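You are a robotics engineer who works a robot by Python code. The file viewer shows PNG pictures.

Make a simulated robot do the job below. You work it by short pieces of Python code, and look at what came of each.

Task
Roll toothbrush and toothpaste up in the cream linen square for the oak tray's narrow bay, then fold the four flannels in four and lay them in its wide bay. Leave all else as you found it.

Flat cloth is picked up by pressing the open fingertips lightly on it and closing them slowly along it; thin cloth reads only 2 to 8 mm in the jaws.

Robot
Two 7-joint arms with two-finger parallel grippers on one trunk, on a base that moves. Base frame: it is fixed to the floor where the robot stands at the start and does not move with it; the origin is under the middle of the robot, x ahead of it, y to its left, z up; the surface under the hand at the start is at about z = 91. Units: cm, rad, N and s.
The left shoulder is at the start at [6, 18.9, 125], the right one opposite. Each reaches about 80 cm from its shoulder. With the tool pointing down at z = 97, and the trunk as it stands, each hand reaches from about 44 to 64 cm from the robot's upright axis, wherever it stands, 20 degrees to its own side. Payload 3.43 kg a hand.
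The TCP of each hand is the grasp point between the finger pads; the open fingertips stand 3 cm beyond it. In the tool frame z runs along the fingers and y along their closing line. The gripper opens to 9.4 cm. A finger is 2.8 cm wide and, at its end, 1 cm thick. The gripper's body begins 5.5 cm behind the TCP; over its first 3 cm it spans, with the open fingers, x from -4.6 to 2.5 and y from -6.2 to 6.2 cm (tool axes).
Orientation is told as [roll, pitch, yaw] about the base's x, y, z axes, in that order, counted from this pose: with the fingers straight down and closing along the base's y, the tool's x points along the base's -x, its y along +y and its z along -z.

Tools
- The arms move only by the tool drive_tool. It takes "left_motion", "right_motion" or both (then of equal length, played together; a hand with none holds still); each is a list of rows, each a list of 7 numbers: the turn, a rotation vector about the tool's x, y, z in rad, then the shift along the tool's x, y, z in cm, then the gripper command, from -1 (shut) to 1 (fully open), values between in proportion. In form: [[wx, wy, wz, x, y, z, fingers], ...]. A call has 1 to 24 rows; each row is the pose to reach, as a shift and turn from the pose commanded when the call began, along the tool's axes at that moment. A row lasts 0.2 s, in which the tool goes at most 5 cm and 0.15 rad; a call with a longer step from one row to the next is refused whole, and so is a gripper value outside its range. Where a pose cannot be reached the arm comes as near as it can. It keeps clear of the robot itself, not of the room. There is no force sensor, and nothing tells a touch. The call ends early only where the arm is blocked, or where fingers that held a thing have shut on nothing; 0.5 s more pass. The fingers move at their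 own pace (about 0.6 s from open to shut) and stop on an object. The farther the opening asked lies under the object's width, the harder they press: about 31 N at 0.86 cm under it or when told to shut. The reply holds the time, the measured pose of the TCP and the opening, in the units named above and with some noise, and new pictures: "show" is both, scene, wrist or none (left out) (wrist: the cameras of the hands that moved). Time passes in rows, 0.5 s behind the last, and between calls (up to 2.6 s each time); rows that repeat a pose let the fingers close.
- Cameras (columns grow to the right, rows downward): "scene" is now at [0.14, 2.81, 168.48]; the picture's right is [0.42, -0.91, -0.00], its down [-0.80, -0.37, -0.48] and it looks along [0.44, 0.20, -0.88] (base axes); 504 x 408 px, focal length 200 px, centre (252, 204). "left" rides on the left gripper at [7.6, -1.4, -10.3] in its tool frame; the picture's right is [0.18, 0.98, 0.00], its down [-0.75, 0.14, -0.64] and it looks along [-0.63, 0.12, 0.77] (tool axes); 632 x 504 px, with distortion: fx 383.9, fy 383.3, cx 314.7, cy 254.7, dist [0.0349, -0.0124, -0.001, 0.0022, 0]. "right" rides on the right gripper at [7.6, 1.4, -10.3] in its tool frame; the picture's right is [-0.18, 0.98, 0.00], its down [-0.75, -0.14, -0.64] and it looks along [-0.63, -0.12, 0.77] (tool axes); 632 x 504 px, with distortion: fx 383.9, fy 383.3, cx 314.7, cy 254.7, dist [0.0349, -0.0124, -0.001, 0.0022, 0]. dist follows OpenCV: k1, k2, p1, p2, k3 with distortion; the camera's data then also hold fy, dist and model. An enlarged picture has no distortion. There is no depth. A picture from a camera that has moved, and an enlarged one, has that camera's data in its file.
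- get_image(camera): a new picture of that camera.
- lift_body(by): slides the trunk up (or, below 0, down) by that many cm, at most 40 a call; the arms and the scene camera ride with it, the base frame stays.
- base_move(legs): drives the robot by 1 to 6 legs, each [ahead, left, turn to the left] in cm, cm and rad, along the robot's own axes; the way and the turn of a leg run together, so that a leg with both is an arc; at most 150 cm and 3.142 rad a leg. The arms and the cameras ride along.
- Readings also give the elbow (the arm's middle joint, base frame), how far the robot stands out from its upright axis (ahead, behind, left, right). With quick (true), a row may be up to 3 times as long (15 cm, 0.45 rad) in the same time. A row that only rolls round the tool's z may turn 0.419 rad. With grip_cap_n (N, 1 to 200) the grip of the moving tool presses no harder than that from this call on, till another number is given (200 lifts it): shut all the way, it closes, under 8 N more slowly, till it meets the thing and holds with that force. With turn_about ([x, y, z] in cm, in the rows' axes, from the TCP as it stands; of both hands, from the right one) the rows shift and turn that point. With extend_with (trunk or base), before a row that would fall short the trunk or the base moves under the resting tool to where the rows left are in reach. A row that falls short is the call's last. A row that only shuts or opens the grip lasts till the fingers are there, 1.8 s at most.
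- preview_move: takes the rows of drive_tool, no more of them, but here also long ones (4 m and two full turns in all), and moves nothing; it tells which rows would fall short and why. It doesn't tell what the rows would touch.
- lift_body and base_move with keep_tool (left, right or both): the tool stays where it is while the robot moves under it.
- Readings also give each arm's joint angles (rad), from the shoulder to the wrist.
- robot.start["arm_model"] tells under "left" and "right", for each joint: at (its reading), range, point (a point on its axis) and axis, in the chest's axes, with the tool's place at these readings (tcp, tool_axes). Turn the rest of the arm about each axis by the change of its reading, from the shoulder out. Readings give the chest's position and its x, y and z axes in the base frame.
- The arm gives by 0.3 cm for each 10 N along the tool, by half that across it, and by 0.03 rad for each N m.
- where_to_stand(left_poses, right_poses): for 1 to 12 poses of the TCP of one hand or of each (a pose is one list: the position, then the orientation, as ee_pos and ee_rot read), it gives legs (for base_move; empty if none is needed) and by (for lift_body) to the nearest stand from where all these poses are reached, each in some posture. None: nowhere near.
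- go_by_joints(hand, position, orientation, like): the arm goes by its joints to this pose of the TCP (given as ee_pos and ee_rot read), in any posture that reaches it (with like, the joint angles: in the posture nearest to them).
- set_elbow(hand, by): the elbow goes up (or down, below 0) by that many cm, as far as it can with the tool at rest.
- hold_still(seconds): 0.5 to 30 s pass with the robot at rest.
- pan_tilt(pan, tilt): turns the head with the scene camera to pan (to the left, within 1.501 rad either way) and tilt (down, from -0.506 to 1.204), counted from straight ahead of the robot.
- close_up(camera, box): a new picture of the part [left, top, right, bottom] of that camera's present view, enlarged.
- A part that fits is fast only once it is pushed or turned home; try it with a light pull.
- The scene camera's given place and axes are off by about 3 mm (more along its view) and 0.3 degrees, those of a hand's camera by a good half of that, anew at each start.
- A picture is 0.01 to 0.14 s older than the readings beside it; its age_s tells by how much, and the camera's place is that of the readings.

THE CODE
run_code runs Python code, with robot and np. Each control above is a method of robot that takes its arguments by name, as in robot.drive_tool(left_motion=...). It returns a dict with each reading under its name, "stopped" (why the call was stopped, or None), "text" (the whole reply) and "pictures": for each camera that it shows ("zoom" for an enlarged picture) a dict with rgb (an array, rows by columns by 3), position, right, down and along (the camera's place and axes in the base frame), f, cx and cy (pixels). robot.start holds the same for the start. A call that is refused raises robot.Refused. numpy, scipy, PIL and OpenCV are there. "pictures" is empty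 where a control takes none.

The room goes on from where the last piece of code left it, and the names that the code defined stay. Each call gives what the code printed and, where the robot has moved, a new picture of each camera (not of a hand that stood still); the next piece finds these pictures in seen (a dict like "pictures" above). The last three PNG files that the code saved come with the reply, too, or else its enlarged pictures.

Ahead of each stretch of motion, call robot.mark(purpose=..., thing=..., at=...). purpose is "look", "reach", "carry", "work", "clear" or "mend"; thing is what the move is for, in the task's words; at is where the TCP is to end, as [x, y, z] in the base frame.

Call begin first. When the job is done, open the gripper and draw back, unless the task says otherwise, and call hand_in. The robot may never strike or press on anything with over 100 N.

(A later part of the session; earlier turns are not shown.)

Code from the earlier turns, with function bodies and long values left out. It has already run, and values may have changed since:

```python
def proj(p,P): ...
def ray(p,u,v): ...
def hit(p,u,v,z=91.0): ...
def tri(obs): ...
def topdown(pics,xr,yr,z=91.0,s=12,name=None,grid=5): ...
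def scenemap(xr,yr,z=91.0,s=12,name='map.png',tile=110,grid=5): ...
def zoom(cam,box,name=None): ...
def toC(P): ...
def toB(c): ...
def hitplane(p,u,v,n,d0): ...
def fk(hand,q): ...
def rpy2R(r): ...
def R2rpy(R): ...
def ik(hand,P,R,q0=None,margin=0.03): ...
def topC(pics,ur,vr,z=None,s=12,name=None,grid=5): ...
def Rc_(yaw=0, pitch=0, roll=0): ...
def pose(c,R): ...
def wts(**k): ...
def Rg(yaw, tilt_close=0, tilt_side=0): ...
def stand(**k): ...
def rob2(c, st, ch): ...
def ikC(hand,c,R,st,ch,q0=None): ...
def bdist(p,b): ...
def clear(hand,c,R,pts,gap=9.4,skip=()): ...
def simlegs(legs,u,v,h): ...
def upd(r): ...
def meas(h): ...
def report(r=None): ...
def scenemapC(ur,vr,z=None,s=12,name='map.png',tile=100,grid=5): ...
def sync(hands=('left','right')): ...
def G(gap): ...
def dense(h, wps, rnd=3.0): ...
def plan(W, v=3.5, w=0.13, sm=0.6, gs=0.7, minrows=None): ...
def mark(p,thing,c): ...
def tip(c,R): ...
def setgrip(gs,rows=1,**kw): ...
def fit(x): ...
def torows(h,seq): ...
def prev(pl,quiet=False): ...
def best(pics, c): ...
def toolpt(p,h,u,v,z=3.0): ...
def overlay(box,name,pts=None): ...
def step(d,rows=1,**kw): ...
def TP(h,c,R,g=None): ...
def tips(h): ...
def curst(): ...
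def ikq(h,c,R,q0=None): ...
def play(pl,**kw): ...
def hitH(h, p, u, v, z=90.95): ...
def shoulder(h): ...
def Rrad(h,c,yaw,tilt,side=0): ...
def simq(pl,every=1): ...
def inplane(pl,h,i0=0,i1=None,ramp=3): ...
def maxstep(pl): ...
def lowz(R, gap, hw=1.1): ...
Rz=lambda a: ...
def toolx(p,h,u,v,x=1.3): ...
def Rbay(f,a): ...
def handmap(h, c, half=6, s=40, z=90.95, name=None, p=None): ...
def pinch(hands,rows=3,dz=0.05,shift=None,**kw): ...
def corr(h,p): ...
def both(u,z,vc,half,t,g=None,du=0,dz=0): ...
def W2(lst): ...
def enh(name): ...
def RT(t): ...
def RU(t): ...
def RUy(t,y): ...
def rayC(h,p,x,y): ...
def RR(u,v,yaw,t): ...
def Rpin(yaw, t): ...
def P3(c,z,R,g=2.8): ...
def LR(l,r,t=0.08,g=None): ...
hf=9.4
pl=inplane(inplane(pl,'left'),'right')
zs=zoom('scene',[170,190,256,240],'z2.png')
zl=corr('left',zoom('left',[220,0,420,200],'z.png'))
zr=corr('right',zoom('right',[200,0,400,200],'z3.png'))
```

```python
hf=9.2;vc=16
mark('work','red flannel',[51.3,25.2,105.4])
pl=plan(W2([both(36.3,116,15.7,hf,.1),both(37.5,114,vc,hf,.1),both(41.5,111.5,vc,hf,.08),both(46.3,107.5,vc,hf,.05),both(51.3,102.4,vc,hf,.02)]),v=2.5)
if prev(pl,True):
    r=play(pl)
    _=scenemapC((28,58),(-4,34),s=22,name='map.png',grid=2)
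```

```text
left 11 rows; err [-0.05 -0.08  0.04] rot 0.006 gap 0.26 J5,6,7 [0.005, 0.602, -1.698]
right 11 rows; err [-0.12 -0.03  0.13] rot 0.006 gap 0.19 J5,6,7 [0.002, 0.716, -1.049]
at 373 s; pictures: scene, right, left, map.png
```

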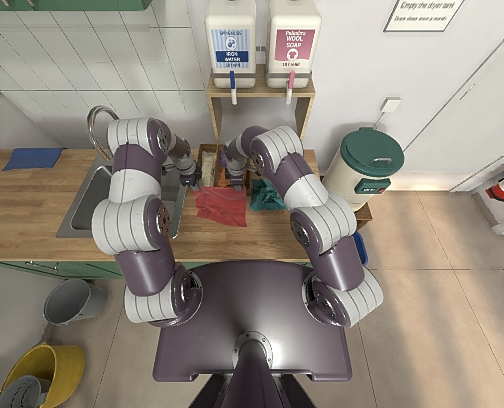

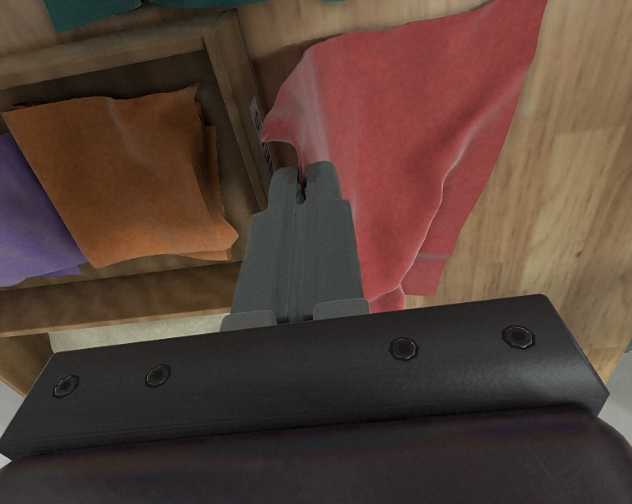

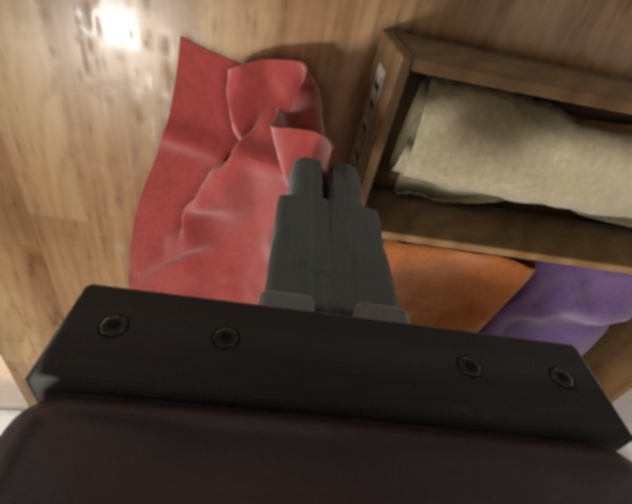

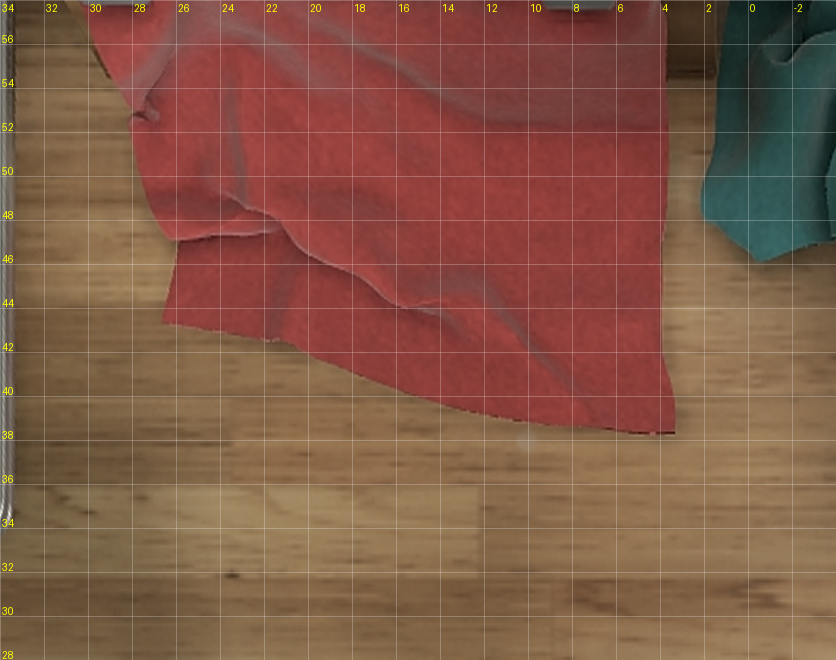

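```python
for nm,a,b in [('A',(145,255),(276,92)),('kink1',(87,203),(148,291)),('k2',(108,230),(228,143))]:
    X,e=tri([(zs,*a),(zl,*b)]);print(nm,toC(X),e)
X,e=tri([(zs,455,268),(zr,345,0)]);print('B',toC(X),e)
z=zoom('left',[150,10,370,230],'z.png');enh('z.png')
zs2=zoom('scene',[186,186,236,226],'z2.png');enh('z2.png')
```

```text
A [37.48 25.28 95.57] [array([-1.3,  1.6]), array([3.3, 3.8])]
kink1 [ 33.85  24.28 111.24] [array([-1.1,  1.4]), array([4. , 3.8])]
k2 [ 35.61  25.42 103.72] [array([-1.5,  1.9]), array([4.4, 4.9])]
B [37.19  3.31 95.06] [array([-7.5, -4.3]), array([  5.9, -24. ])]
at 373 s; pictures: z.png, z2.png
```

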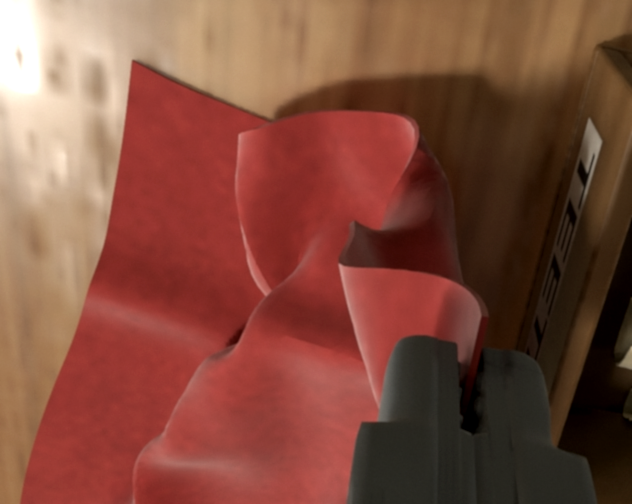

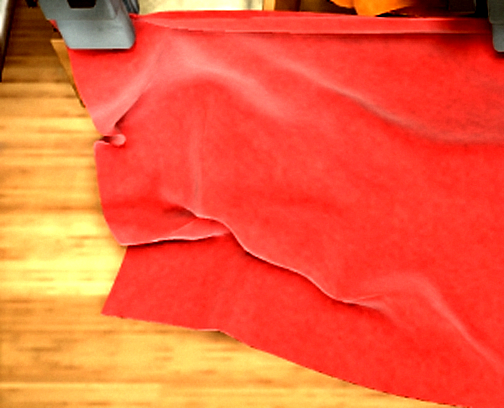

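```python
mark('mend','red flannel',[32,25.2,118.5])
pl=plan(W2([both(47,111,vc,hf,.03),both(40,116,vc,hf,0.0),both(32,115.6,vc,hf,-.13)]),v=[3,2.6,2.0])
if prev(pl,True):
    r=play(pl)
    zs=zoom('scene',[165,195,256,250],'z2.png');enh('z2.png')
```

```text
left 12 rows; err [-0.07  0.02 -0.04] rot 0.001 gap 0.26 J5,6,7 [0.0, 0.796, -1.787]
right 12 rows; err [-0.1  -0.    0.06] rot 0.01 gap 0.19 J5,6,7 [0.003, 0.867, -0.77]
at 376 s; pictures: scene, right, left, z2.png
```

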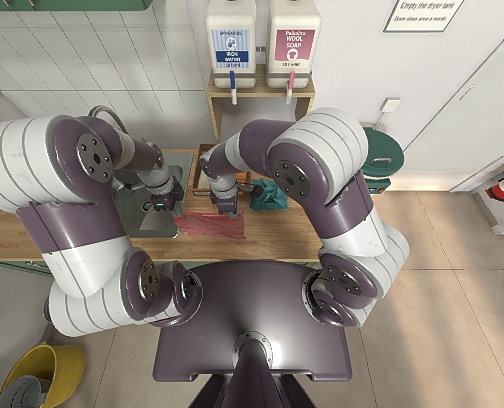

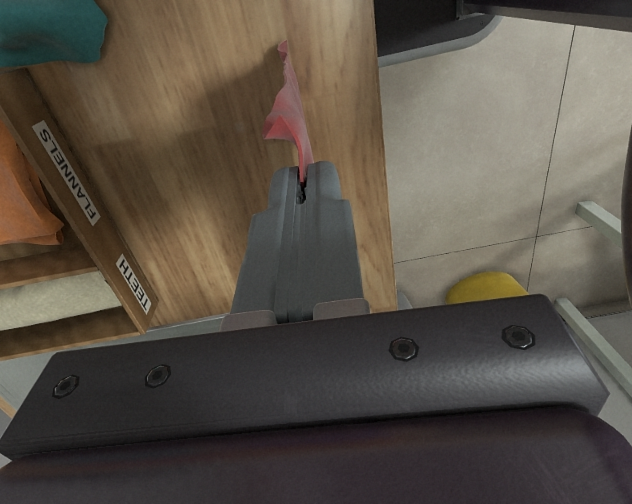

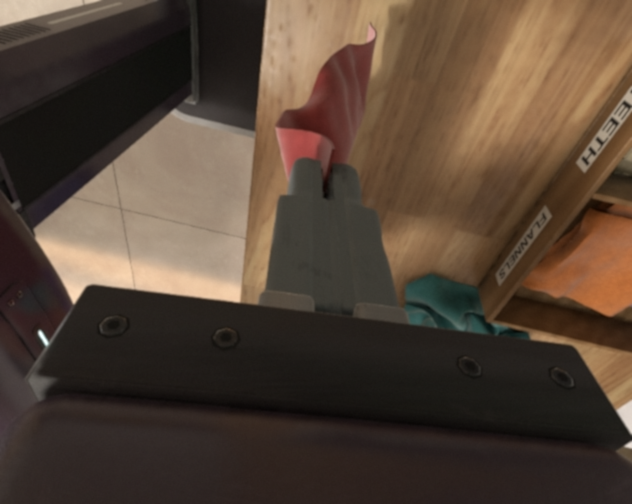

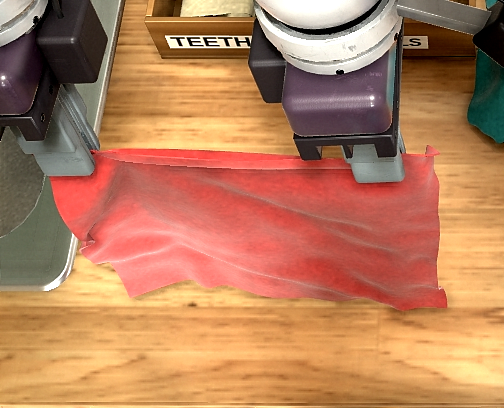

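```python
mark('work','red flannel',[51.3,25.2,105.3])
pl=plan(W2([both(34.5,113.9,vc,hf,-.13),both(38.5,112.2,vc,hf,-.1),both(42.5,110.2,vc,hf,-.06),both(46,107.6,vc,hf,-.03),both(49,104.8,vc,hf,0),both(51.3,102.3,vc,hf,.02)]),v=1.7)
if prev(pl,True):
    r=play(pl)
    _=scenemapC((28,58),(-4,34),s=22,name='map.png',grid=2)
```

```text
left 15 rows; err [ 0.03 -0.02  0.  ] rot 0.005 gap 0.26 J5,6,7 [-0.003, 0.607, -1.693]
right 15 rows; err [-0.09  0.04  0.06] rot 0.005 gap 0.19 J5,6,7 [0.002, 0.728, -1.045]
at 380 s; pictures: scene, right, left, map.png
```

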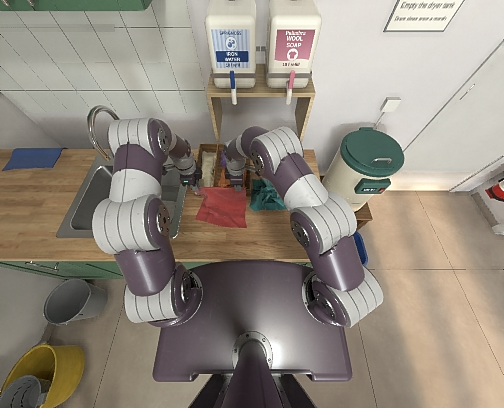

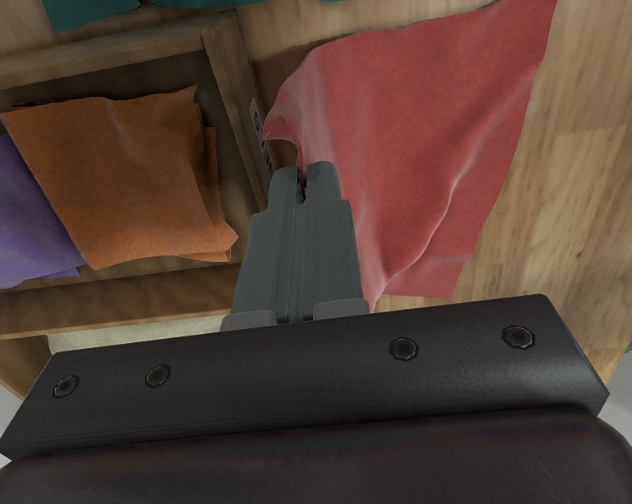

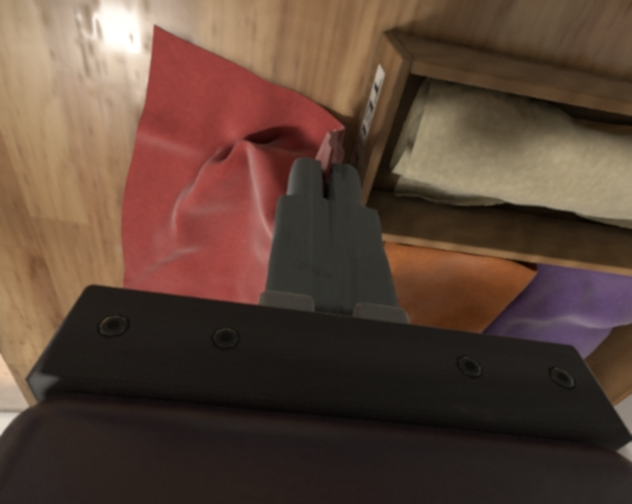

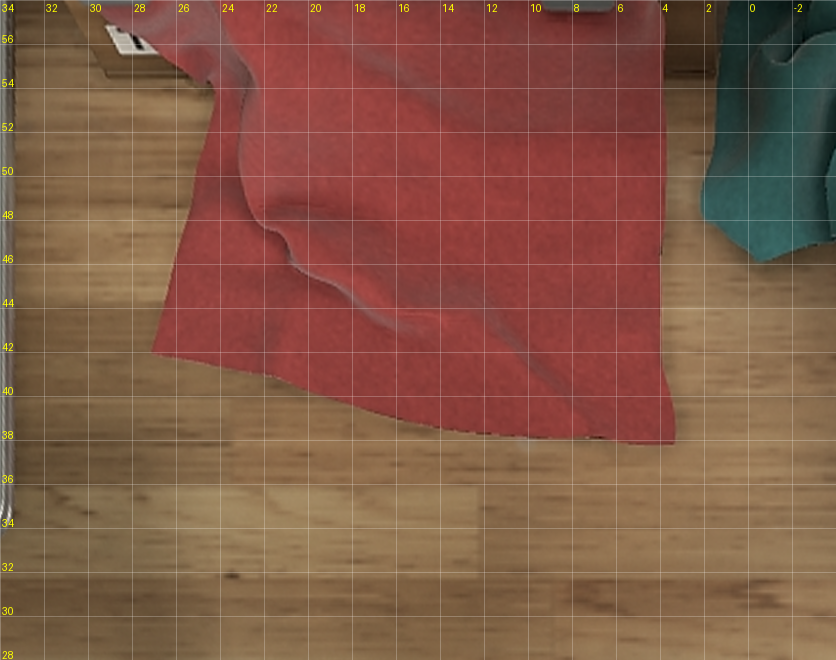

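```python
def LRy(l,r,t,dy=0,g=None):
    return {'left':TP('left',l,Rrad('left',l,-np.pi/2+dy,t),g),'right':TP('right',r,Rrad('right',r,np.pi/2+dy,t),g)}
eL,eR=41.5,38.0
mark('work','red flannel',[41.3,25,94.8])
pl=plan(W2([LRy([50,25.2,101.3],[48,6.9,100.8],.12,-.08),LRy([eL+4.8,25.1,97.2],[eR+4.8,7.0,97.2],.35,-.16),LRy([eL+1.9,25.0,93.6],[eR+1.9,6.9,93.4],.55,-.18),LRy([eL+1.3,25.0,92.6],[eR+1.3,6.9,92.3],.55,-.18)]),v=1.8,w=0.1)
pl=inplane(inplane(pl,'left'),'right')
if prev(pl,True):
    r=play(pl)
    z=zoom('left',[130,0,500,300],'z.png');enh('z.png');z=zoom('right',[130,0,500,300],'z3.png');enh('z3.png')
    _=scenemapC((30,58),(-4,34),s=22,name='map.png',grid=2)
```

```text
left 11 rows; err [-0.05 -0.06  0.02] rot 0.006 gap 0.26 J5,6,7 [0.002, -0.654, -1.899]
right 11 rows; err [0.01 0.16 0.03] rot 0.005 gap 0.19 J5,6,7 [0.0, -0.623, -0.719]
at 383 s; pictures: scene, right, left, z.png, z3.png, map.png
```

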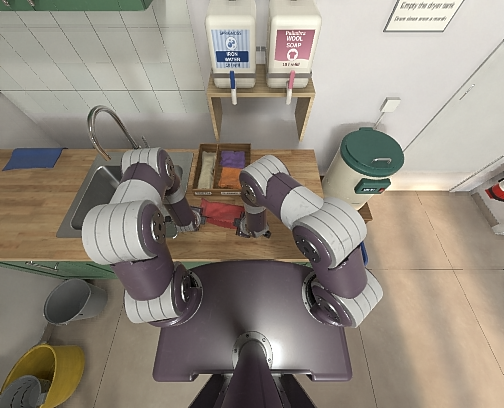

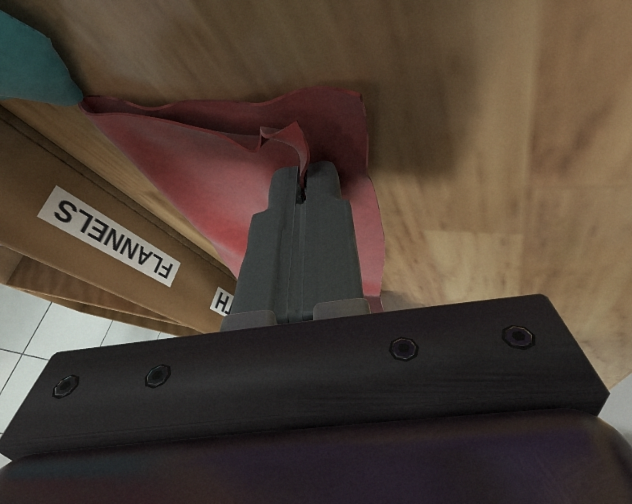

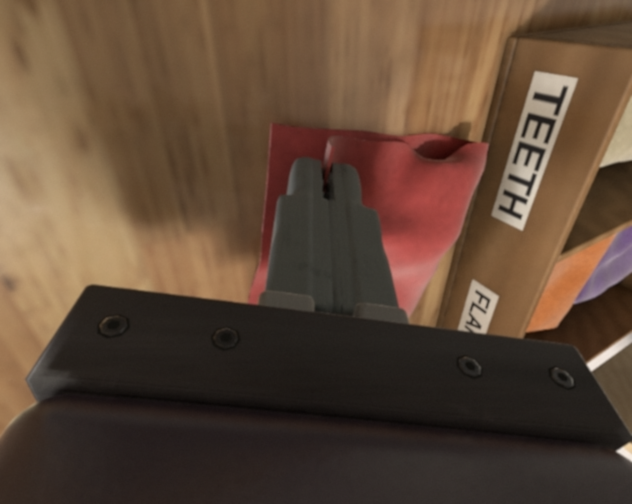

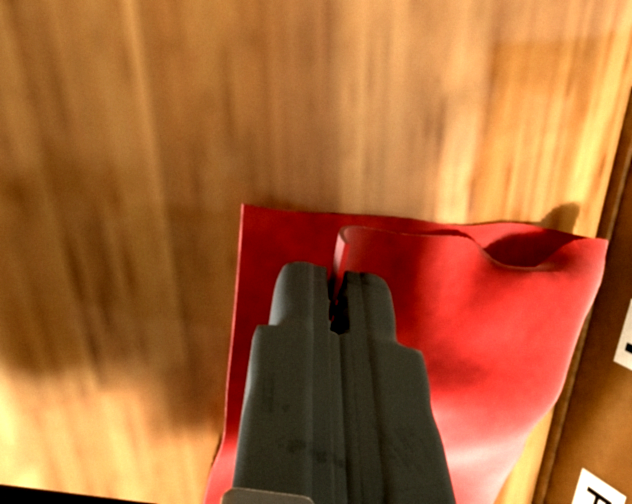

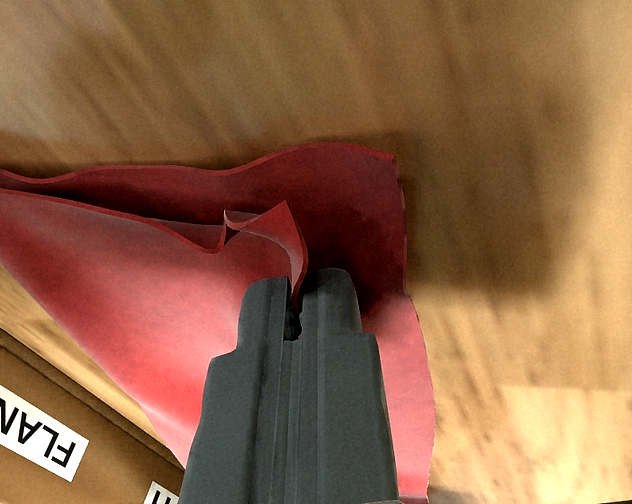

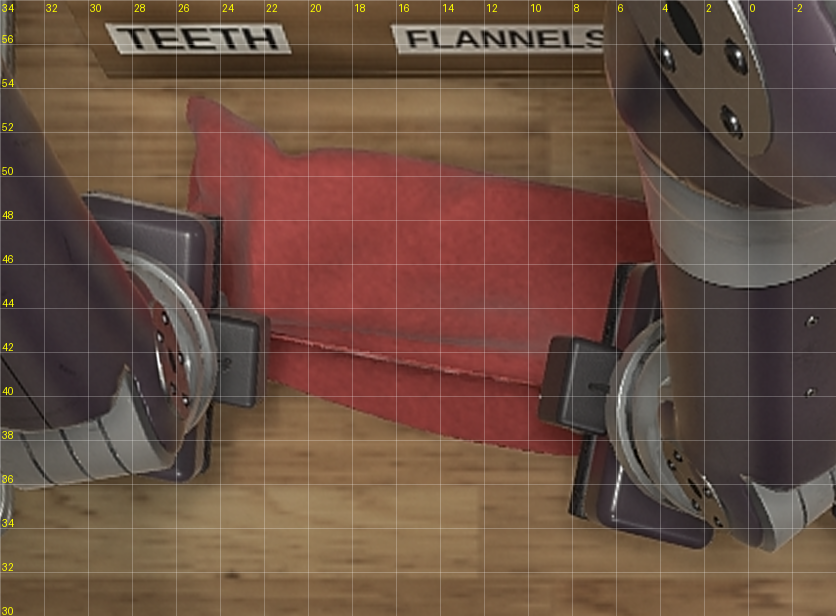

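```python
mark('clear','red flannel',[37,25,100])
pl=plan(W2([LRy([42.6,25.1,92.4],[38.5,7.0,92.2],.55,-.2)]),v=0.8,sm=0.4)
pl=inplane(inplane(pl,'left'),'right');r=play(pl)
pl=plan(W2([LRy([42.3,25.1,92.6],[38.2,7.0,92.4],.55,-.2,G(1.6)),LRy([39.8,25.5,93.6],[35.8,7.2,93.3],.55,-.2,G(1.8)),LRy([38.5,28,98],[35,3,99],.35,-.1,G(2.8)),LRy([39,31,103],[36,-6,108],.1,0,G(2.8))]),v=[1,1.4,3,4],gs=0.6,minrows=[3,1,1,1])
pl=inplane(inplane(pl,'left'),'right')
if prev(pl,True):
    r=play(pl)
    _=scenemapC((30,58),(-4,34),s=22,name='map.png',grid=2)
```

```text
left 2 rows; err [-0.15 -0.08 -0.05] rot 0.008 gap 0.26 J5,6,7 [-0.005, -0.672, -1.92]
right 2 rows; err [0.08 0.14 0.08] rot 0.005 gap 0.19 J5,6,7 [-0.007, -0.639, -0.679]
left 12 rows; err [0.03 0.02 0.02] rot 0.006 gap 2.66 J5,6,7 [0.017, 0.232, -1.934]
right 12 rows; err [-0.04 -0.07 -0.01] rot 0.005 gap 2.66 J5,6,7 [0.021, 0.236, -1.189]
at 386 s; pictures: scene, right, left, map.png
```

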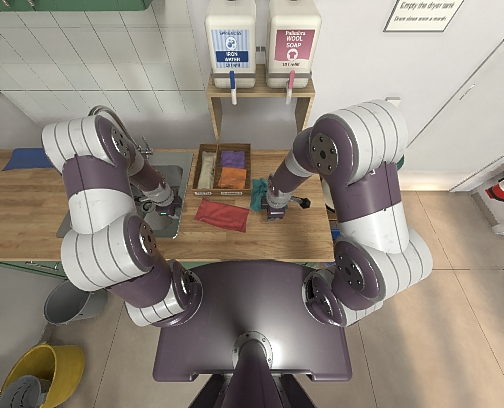

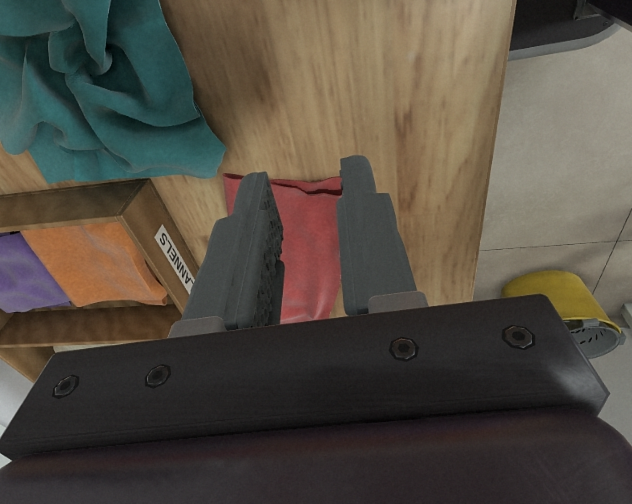

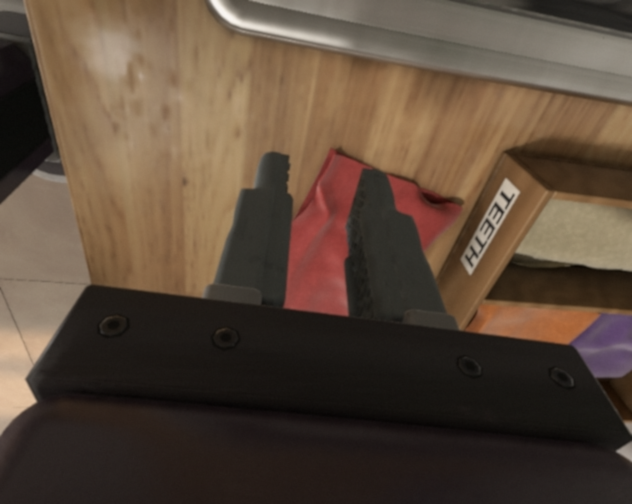

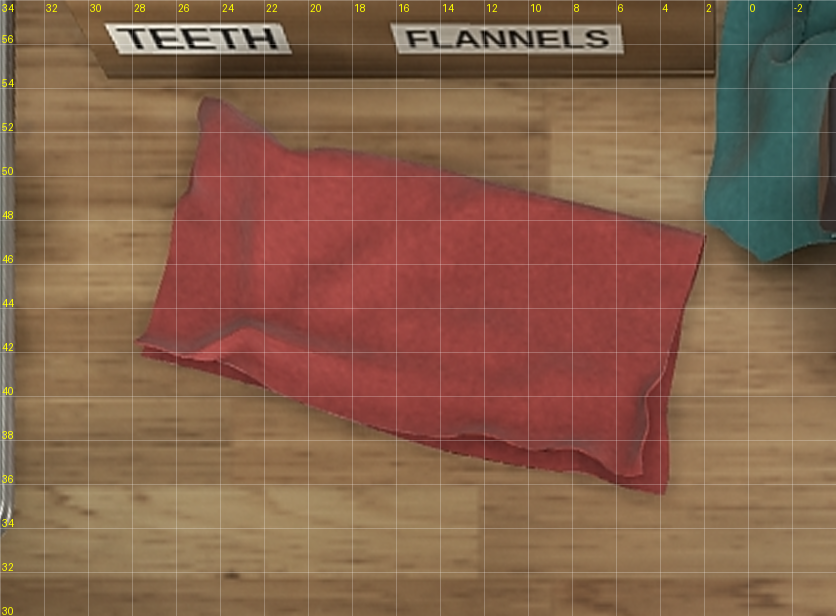

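```python
aS=np.array([0.255,0.967]);yS=-0.259
Ed=np.array([47.5,26.05]);c=Ed-1.05*aS
Rp=Rpin(yS,0.09)
mark('reach','red flannel',[c[0],c[1],94])
pl=plan({'left':[TP('left',[c[0]-1,c[1]+0.8,97.5],Rpin(yS-0.15,0.06),G(2.8)),TP('left',[c[0],c[1],93.2],Rp,G(2.8))],
         'right':[TP('right',[39,-22,108],Rrad('right',[39,-22],np.pi/2,0.05),G(2.8)),TP('right',[40,-26,108],Rrad('right',[40,-26],np.pi/2,0.05),G(2.8))]},v=[3.5,1.8])
if prev(pl,True):
    r=play(pl)
    handmap('left',(47.5,25.5),half=7,s=45,z=91.2,name='h1.png')
```

```text
left 13 rows; err [ 0.05 -0.07 -0.02] rot 0.006 gap 2.66 J5,6,7 [0.182, 0.447, -0.602]
right 13 rows; err [-0.05 -0.11 -0.11] rot 0.005 gap 2.66 J5,6,7 [0.014, 0.365, -1.836]
at 390 s; pictures: scene, right, left, h1.png
```

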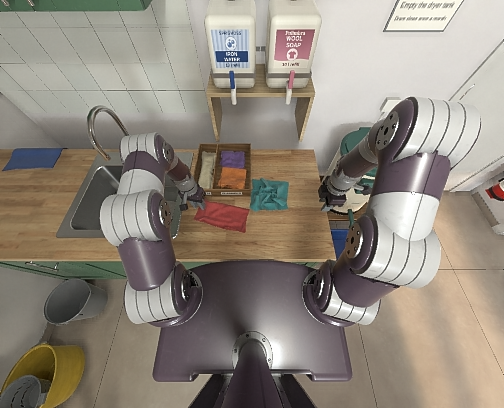

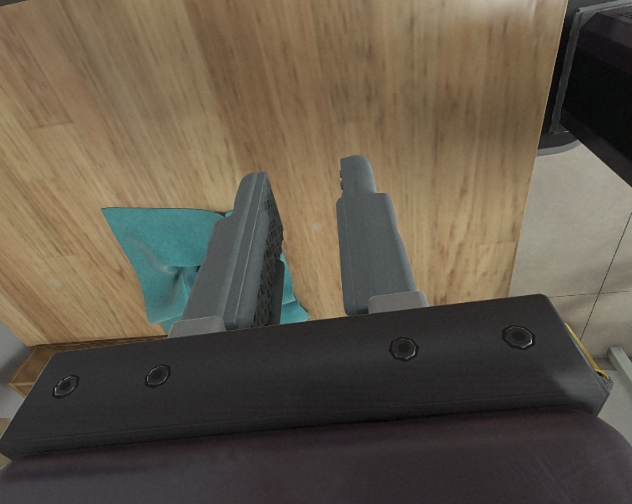

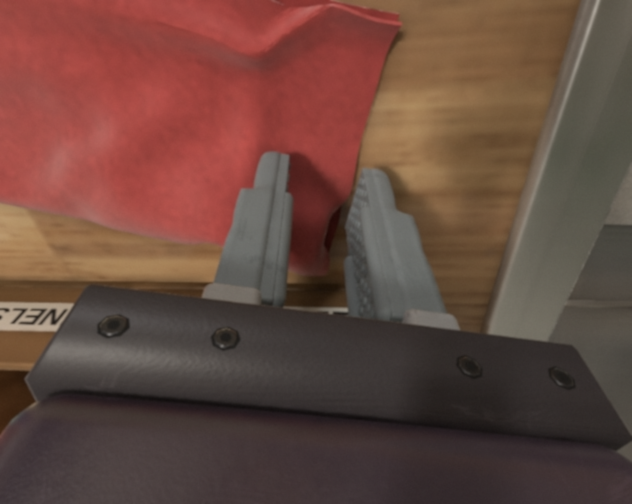

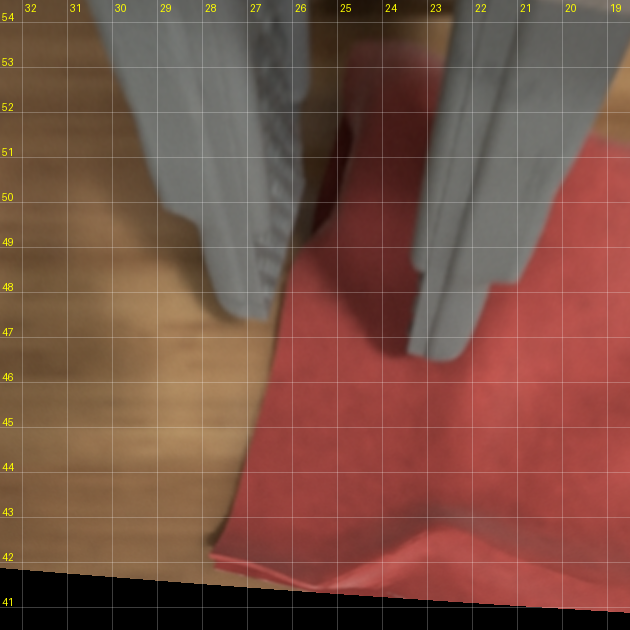

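```python
c=np.array([47.15,25.2])
pl=plan({'left':[TP('left',[c[0],c[1],91.8],Rp,G(3.1)),TP('left',[c[0],c[1],90.85],Rp,G(3.1))]},v=[1.2,0.6])
r=play(pl);print(tips('left'))
z=zoom('left',[230,90,420,280],'z0.png')
mark('work','red flannel',[46.9,24.2,94])
r=pinch(['left'],rows=3,dz=-0.03,shift={'left':[-1.1*aS[0],-1.1*aS[1],0]},grip_cap_n=20)
z=zoom('left',[200,0,440,280],'z.png');enh('z.png');print(tips('left'))
_=scenemapC((30,58),(-4,34),s=22,name='map.png',grid=2)
```

```text
left 4 rows; err [ 0.01 -0.07  0.18] rot 0.007 gap 3.04 J5,6,7 [0.195, 0.41, -0.623]
[47.18 25.14 91.03]
left 4 rows; err [ 0.1  -0.02  0.21] rot 0.002 gap 0.48 J5,6,7 [0.209, 0.403, -0.613]
[46.98 24.12 91.03]
at 393 s; pictures: scene, left, z0.png, z.png, map.png
```

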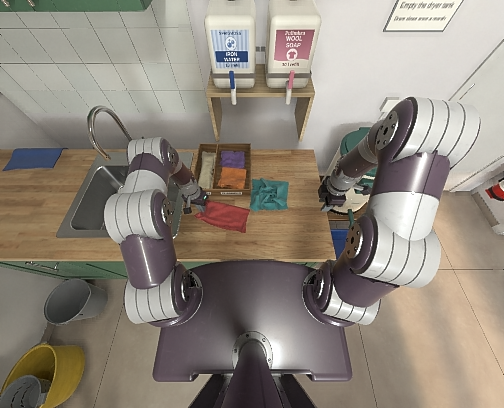

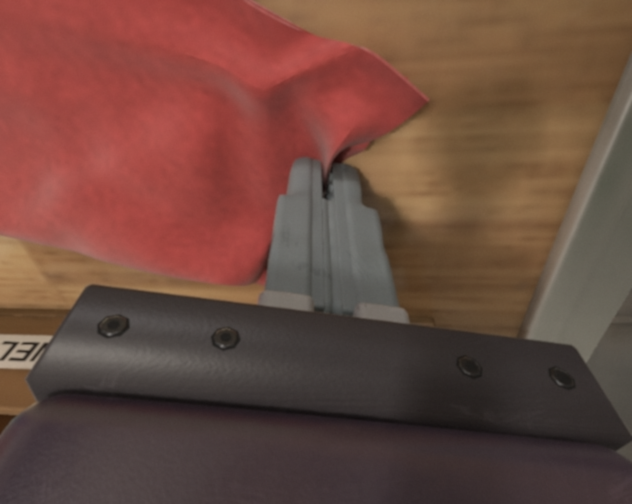

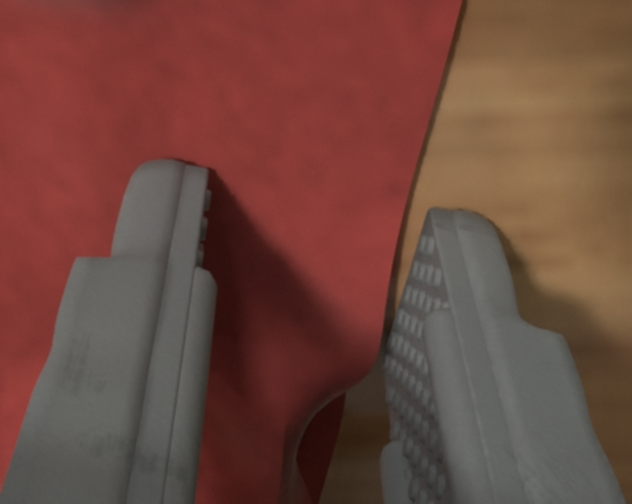

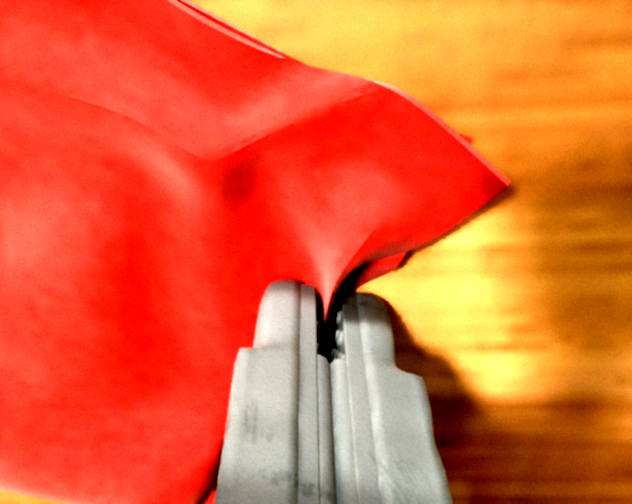

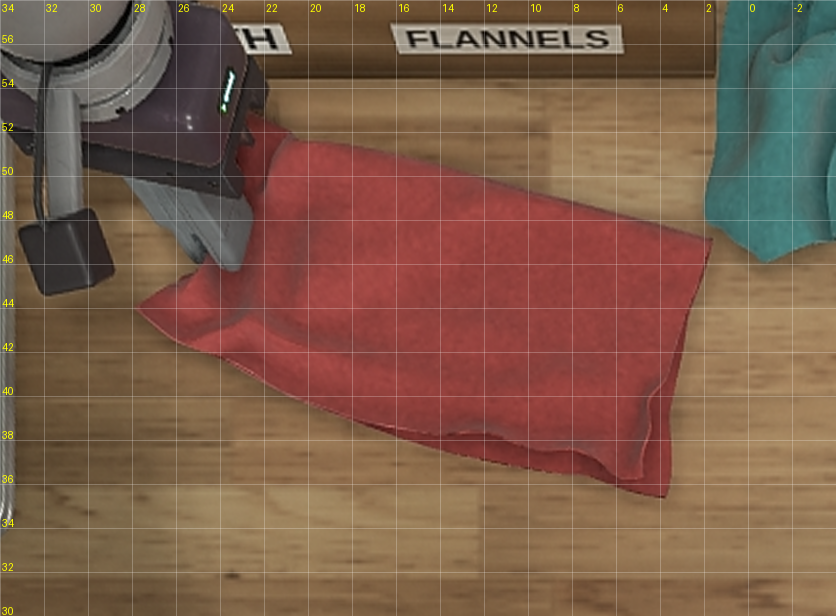

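```python
C0=np.array([44.4,14.5])
def arcwp(s,h,t,C=None,a=None,y=None,g=None):
    C=C0 if C is None else C;a=aS if a is None else a;y=yS if y is None else y
    p=C+s*a;return TP('left',[p[0],p[1],90.85+h],Rpin(y,t),g)
mark('work','red flannel',[42.3,6.5,99])
pl=plan({'left':[arcwp(10.0,2.2,.18),arcwp(9.3,5.2,.22),arcwp(5.8,8.7,.15),arcwp(0.6,10.1,-.05),arcwp(-4.5,8.8,-.25),arcwp(-7.7,5.6,-.42)]},v=1.9,w=0.1)
simq(pl,3)
if prev(pl,True):
    r=play(pl)
    _=scenemapC((30,58),(-4,34),s=22,name='map.png',grid=2)
```

```text
left 0 [47.84 24.5  94.8 ] 0.0 [ 0.18  0.84  0.62  1.3   0.26  0.45 -0.67]
left 3 [47.61 23.43 99.88] 0.0 [ 0.2   0.71  0.61  1.37  0.35  0.57 -0.76]
left 6 [ 46.5   19.25 103.08] 0.0 [ 0.05  0.56  0.62  1.51  0.21  0.49 -0.5 ]
left 9 [ 45.13  14.06 103.94] 0.0 [-0.19  0.48  0.67  1.57 -0.2   0.43  0.11]
left 12 [ 43.8    9.02 102.34] 0.0 [-0.42  0.5   0.77  1.45 -0.55  0.53  0.66]
left 15 [42.97  5.87 99.42] 0.0 [-0.58  0.64  0.8   1.3  -0.68  0.66  0.92]
left 16 rows; err [0.01 0.01 0.  ] rot 0.002 gap 0.26 J5,6,7 [-0.693, 0.651, 0.942]
at 397 s; pictures: scene, left, map.png
```

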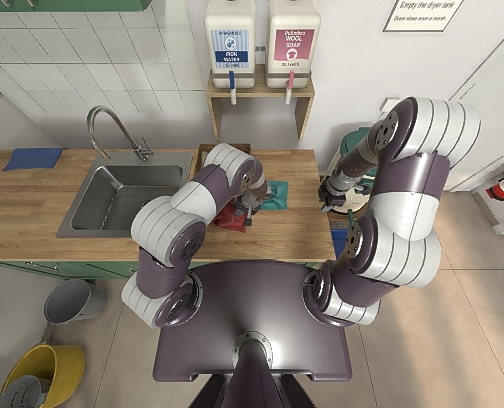

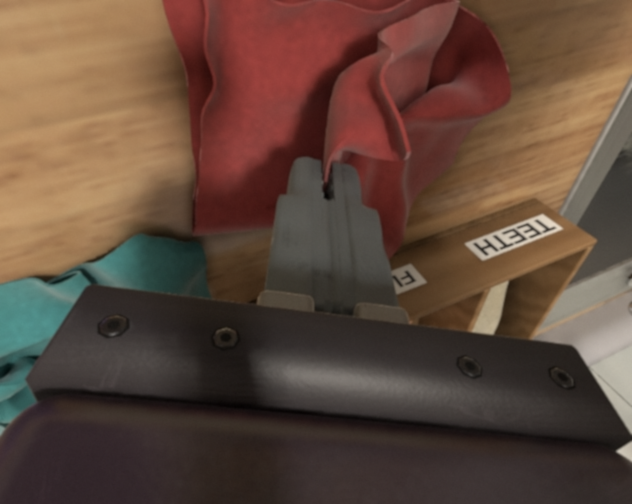

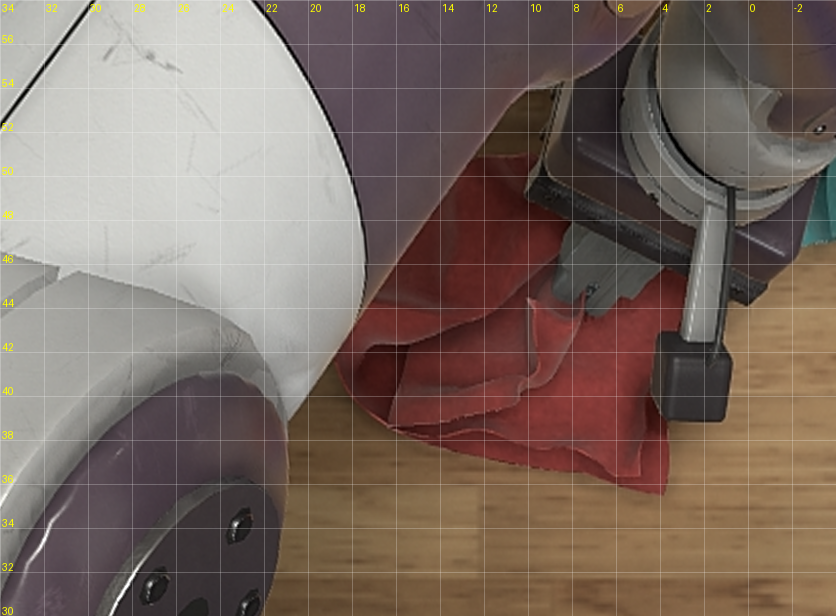

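```python
z=zoom('left',[270,0,540,260],'z.png');enh('z.png')
zs=zoom('scene',[208,198,258,238],'z2.png');enh('z2.png')
```

```text
at 397 s; pictures: z.png, z2.png
```

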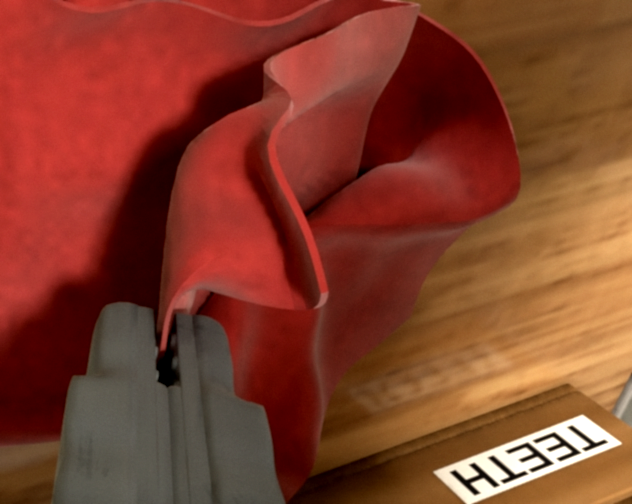

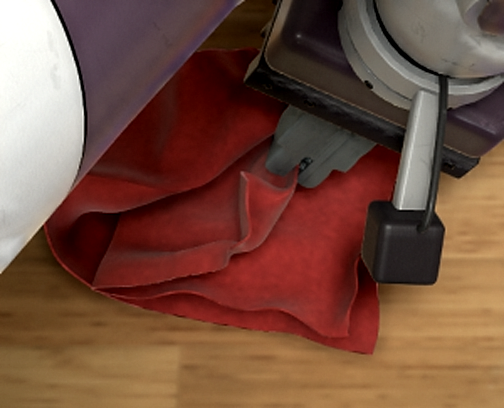

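```python
mark('mend','red flannel',[46,20.5,103])
pl=plan({'left':[arcwp(-4.5,9.2,-.25),arcwp(0.6,10.8,-.05),arcwp(6.5,9.2,.1)]},v=2.2,w=0.1)
if prev(pl,True):
    r=play(pl)
    zs=zoom('scene',[190,190,256,243],'z2.png');enh('z2.png')
```

```text
left 10 rows; err [-0.   -0.01 -0.01] rot 0.001 gap 0.26 J5,6,7 [0.199, 0.492, -0.522]
at 400 s; pictures: scene, left, z2.png
```

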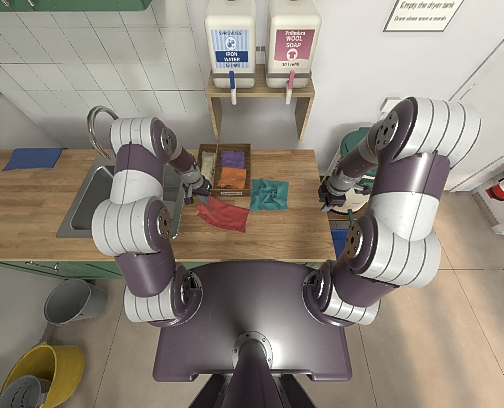

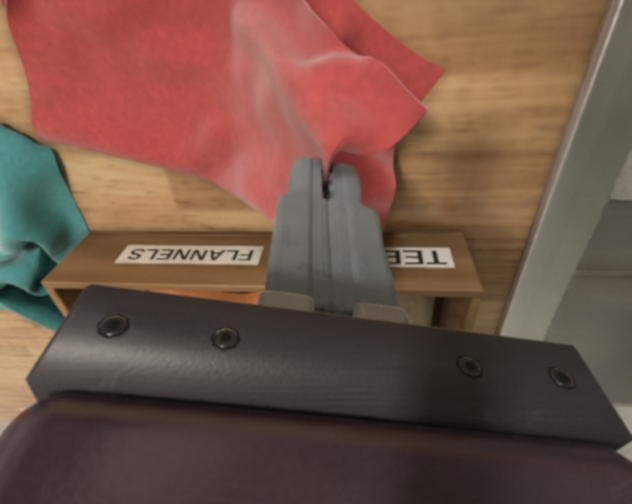

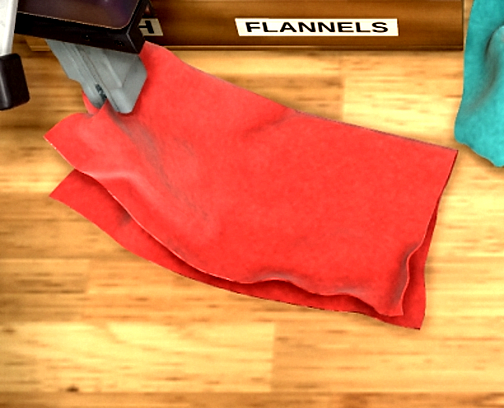

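```python
mark('mend','red flannel',[47.2,25,96])
pl=plan({'left':[arcwp(9.3,5.2,.25),arcwp(10.3,2.2,.35),arcwp(10.5,1.2,.35),arcwp(10.9,1.4,.35,g=G(1.8)),arcwp(12.6,2.4,.3,g=G(2.4)),arcwp(11.5,4.2,.1,g=G(4.4))]},v=[2.2,1.8,1,1,1.3,1.5],w=0.1,gs=0.4,minrows=[1,1,1,2,1,1])
if prev(pl,True):
    r=play(pl)
    handmap('left',(47.5,25.5),half=7,s=45,z=91.2,name='h1.png')
    _=scenemapC((30,58),(-4,34),s=22,name='map.png',grid=2)
```

```text
left 12 rows; err [ 0.01 -0.    0.02] rot 0.005 gap 4.42 J5,6,7 [0.204, 0.469, -0.642]
at 403 s; pictures: scene, left, h1.png, map.png
```

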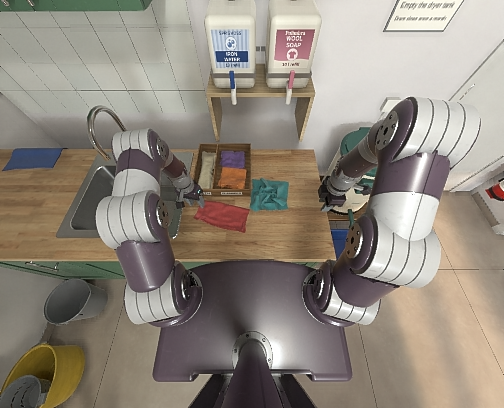

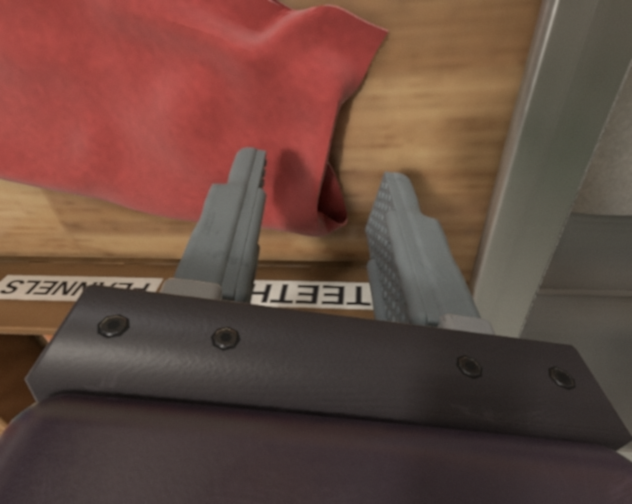

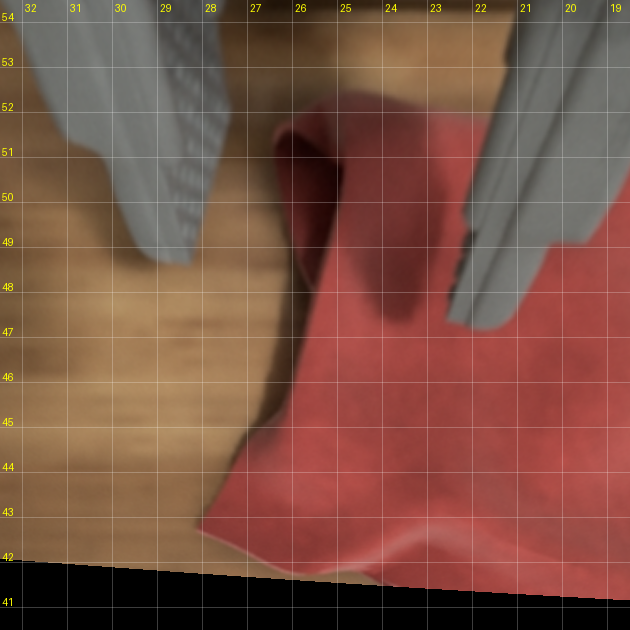

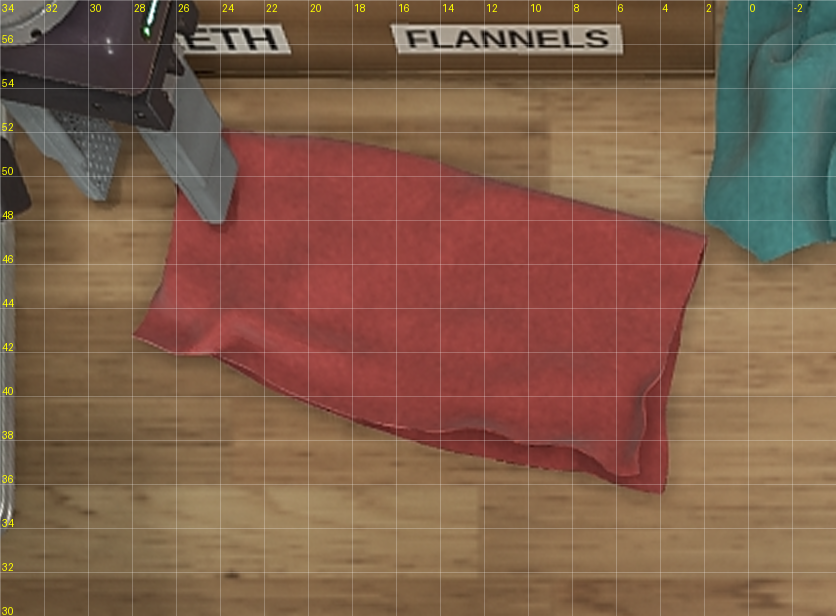

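```python
Rp=Rpin(yS,0.05);c=np.array([46.6,24.7])
mark('mend','red flannel',[46.3,23.3,93.8])
pl=plan({'left':[TP('left',[c[0]+0.2,c[1]+0.6,92.6],Rp,G(3.6)),TP('left',[c[0]+0.05,c[1]+0.15,91.4],Rp,G(3.6)),TP('left',[c[0],c[1],90.65],Rp,G(3.6))]},v=[1.5,1,0.6])
r=play(pl);print(tips('left'))
z=zoom('left',[230,90,420,280],'z0.png');enh('z0.png')
r=pinch(['left'],rows=4,dz=-0.05,shift={'left':[-1.4*aS[0],-1.4*aS[1],0]},grip_cap_n=40)
z=zoom('left',[250,70,440,230],'z.png');enh('z.png');print(tips('left'))
zs=zoom('scene',[188,194,228,226],'z2.png');enh('z2.png')
```

```text
left 6 rows; err [0.03 0.05 0.35] rot 0.003 gap 3.49 J5,6,7 [0.136, 0.363, -0.545]
[46.63 24.74 91.  ]
left 5 rows; err [0.13 0.04 0.5 ] rot 0.008 gap 0.83 J5,6,7 [0.141, 0.335, -0.513]
[46.4  23.39 91.1 ]
at 406 s; pictures: scene, left, z0.png, z.png, z2.png
```

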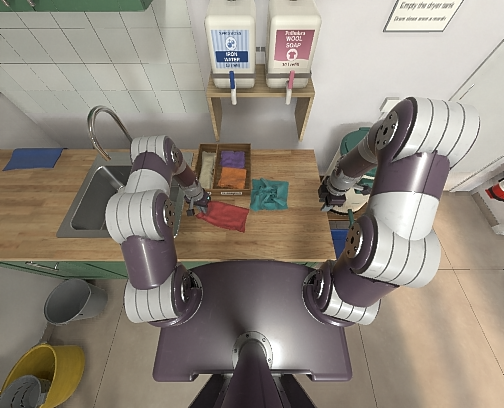

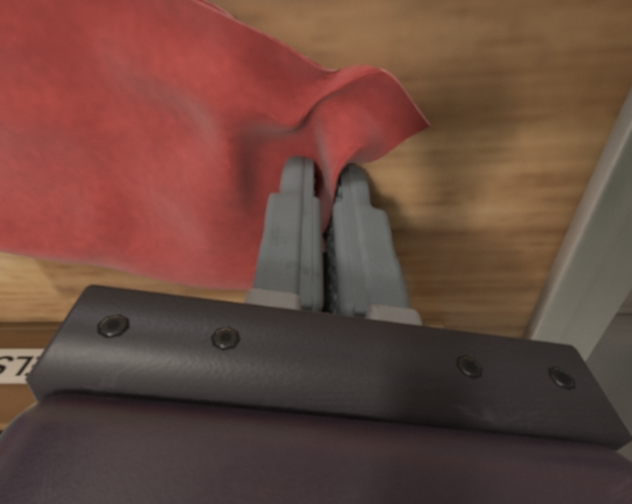

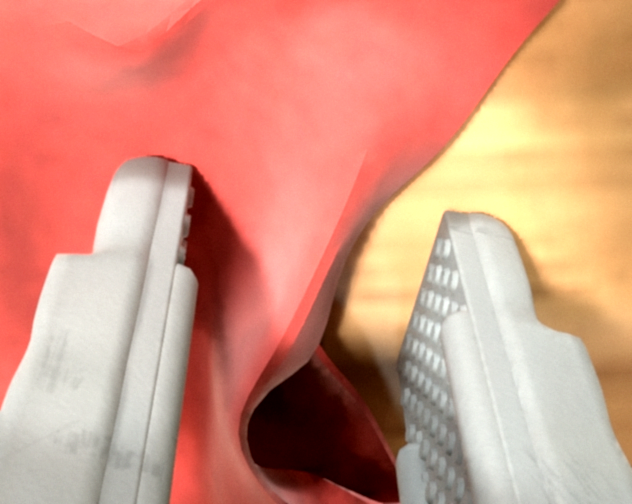

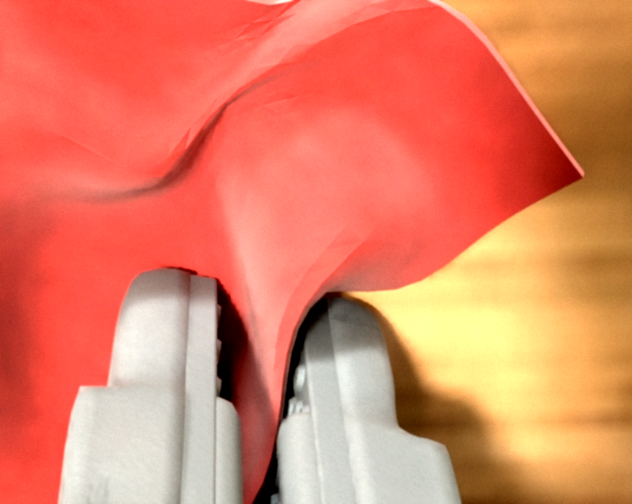

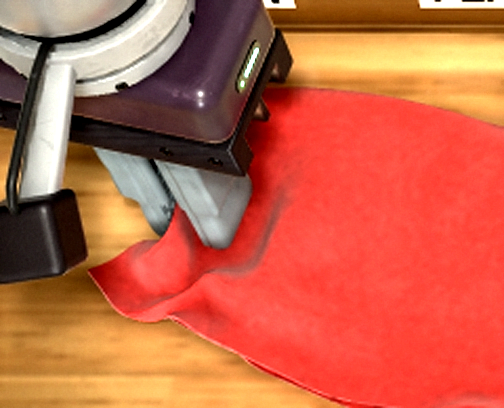

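```python
C0=np.array([44.15,14.55])
mark('work','red flannel',[42.3,7.3,99])
pl=plan({'left':[arcwp(9.2,2.2,.15),arcwp(8.5,5.0,.2),arcwp(5.3,8.1,.15),arcwp(0.6,9.3,-.05),arcwp(-4.2,8.1,-.25),arcwp(-7.2,5.2,-.42)]},v=1.9,w=0.1)
if prev(pl,True):
    r=play(pl)
    z=zoom('left',[140,0,540,320],'z.png');enh('z.png')
    _=scenemapC((30,58),(-4,34),s=22,name='map.png',grid=2)
```

```text
left 15 rows; err [ 0.03 -0.   -0.08] rot 0.003 gap 0.29 J5,6,7 [-0.716, 0.634, 0.956]
at 410 s; pictures: scene, left, z.png, map.png
```

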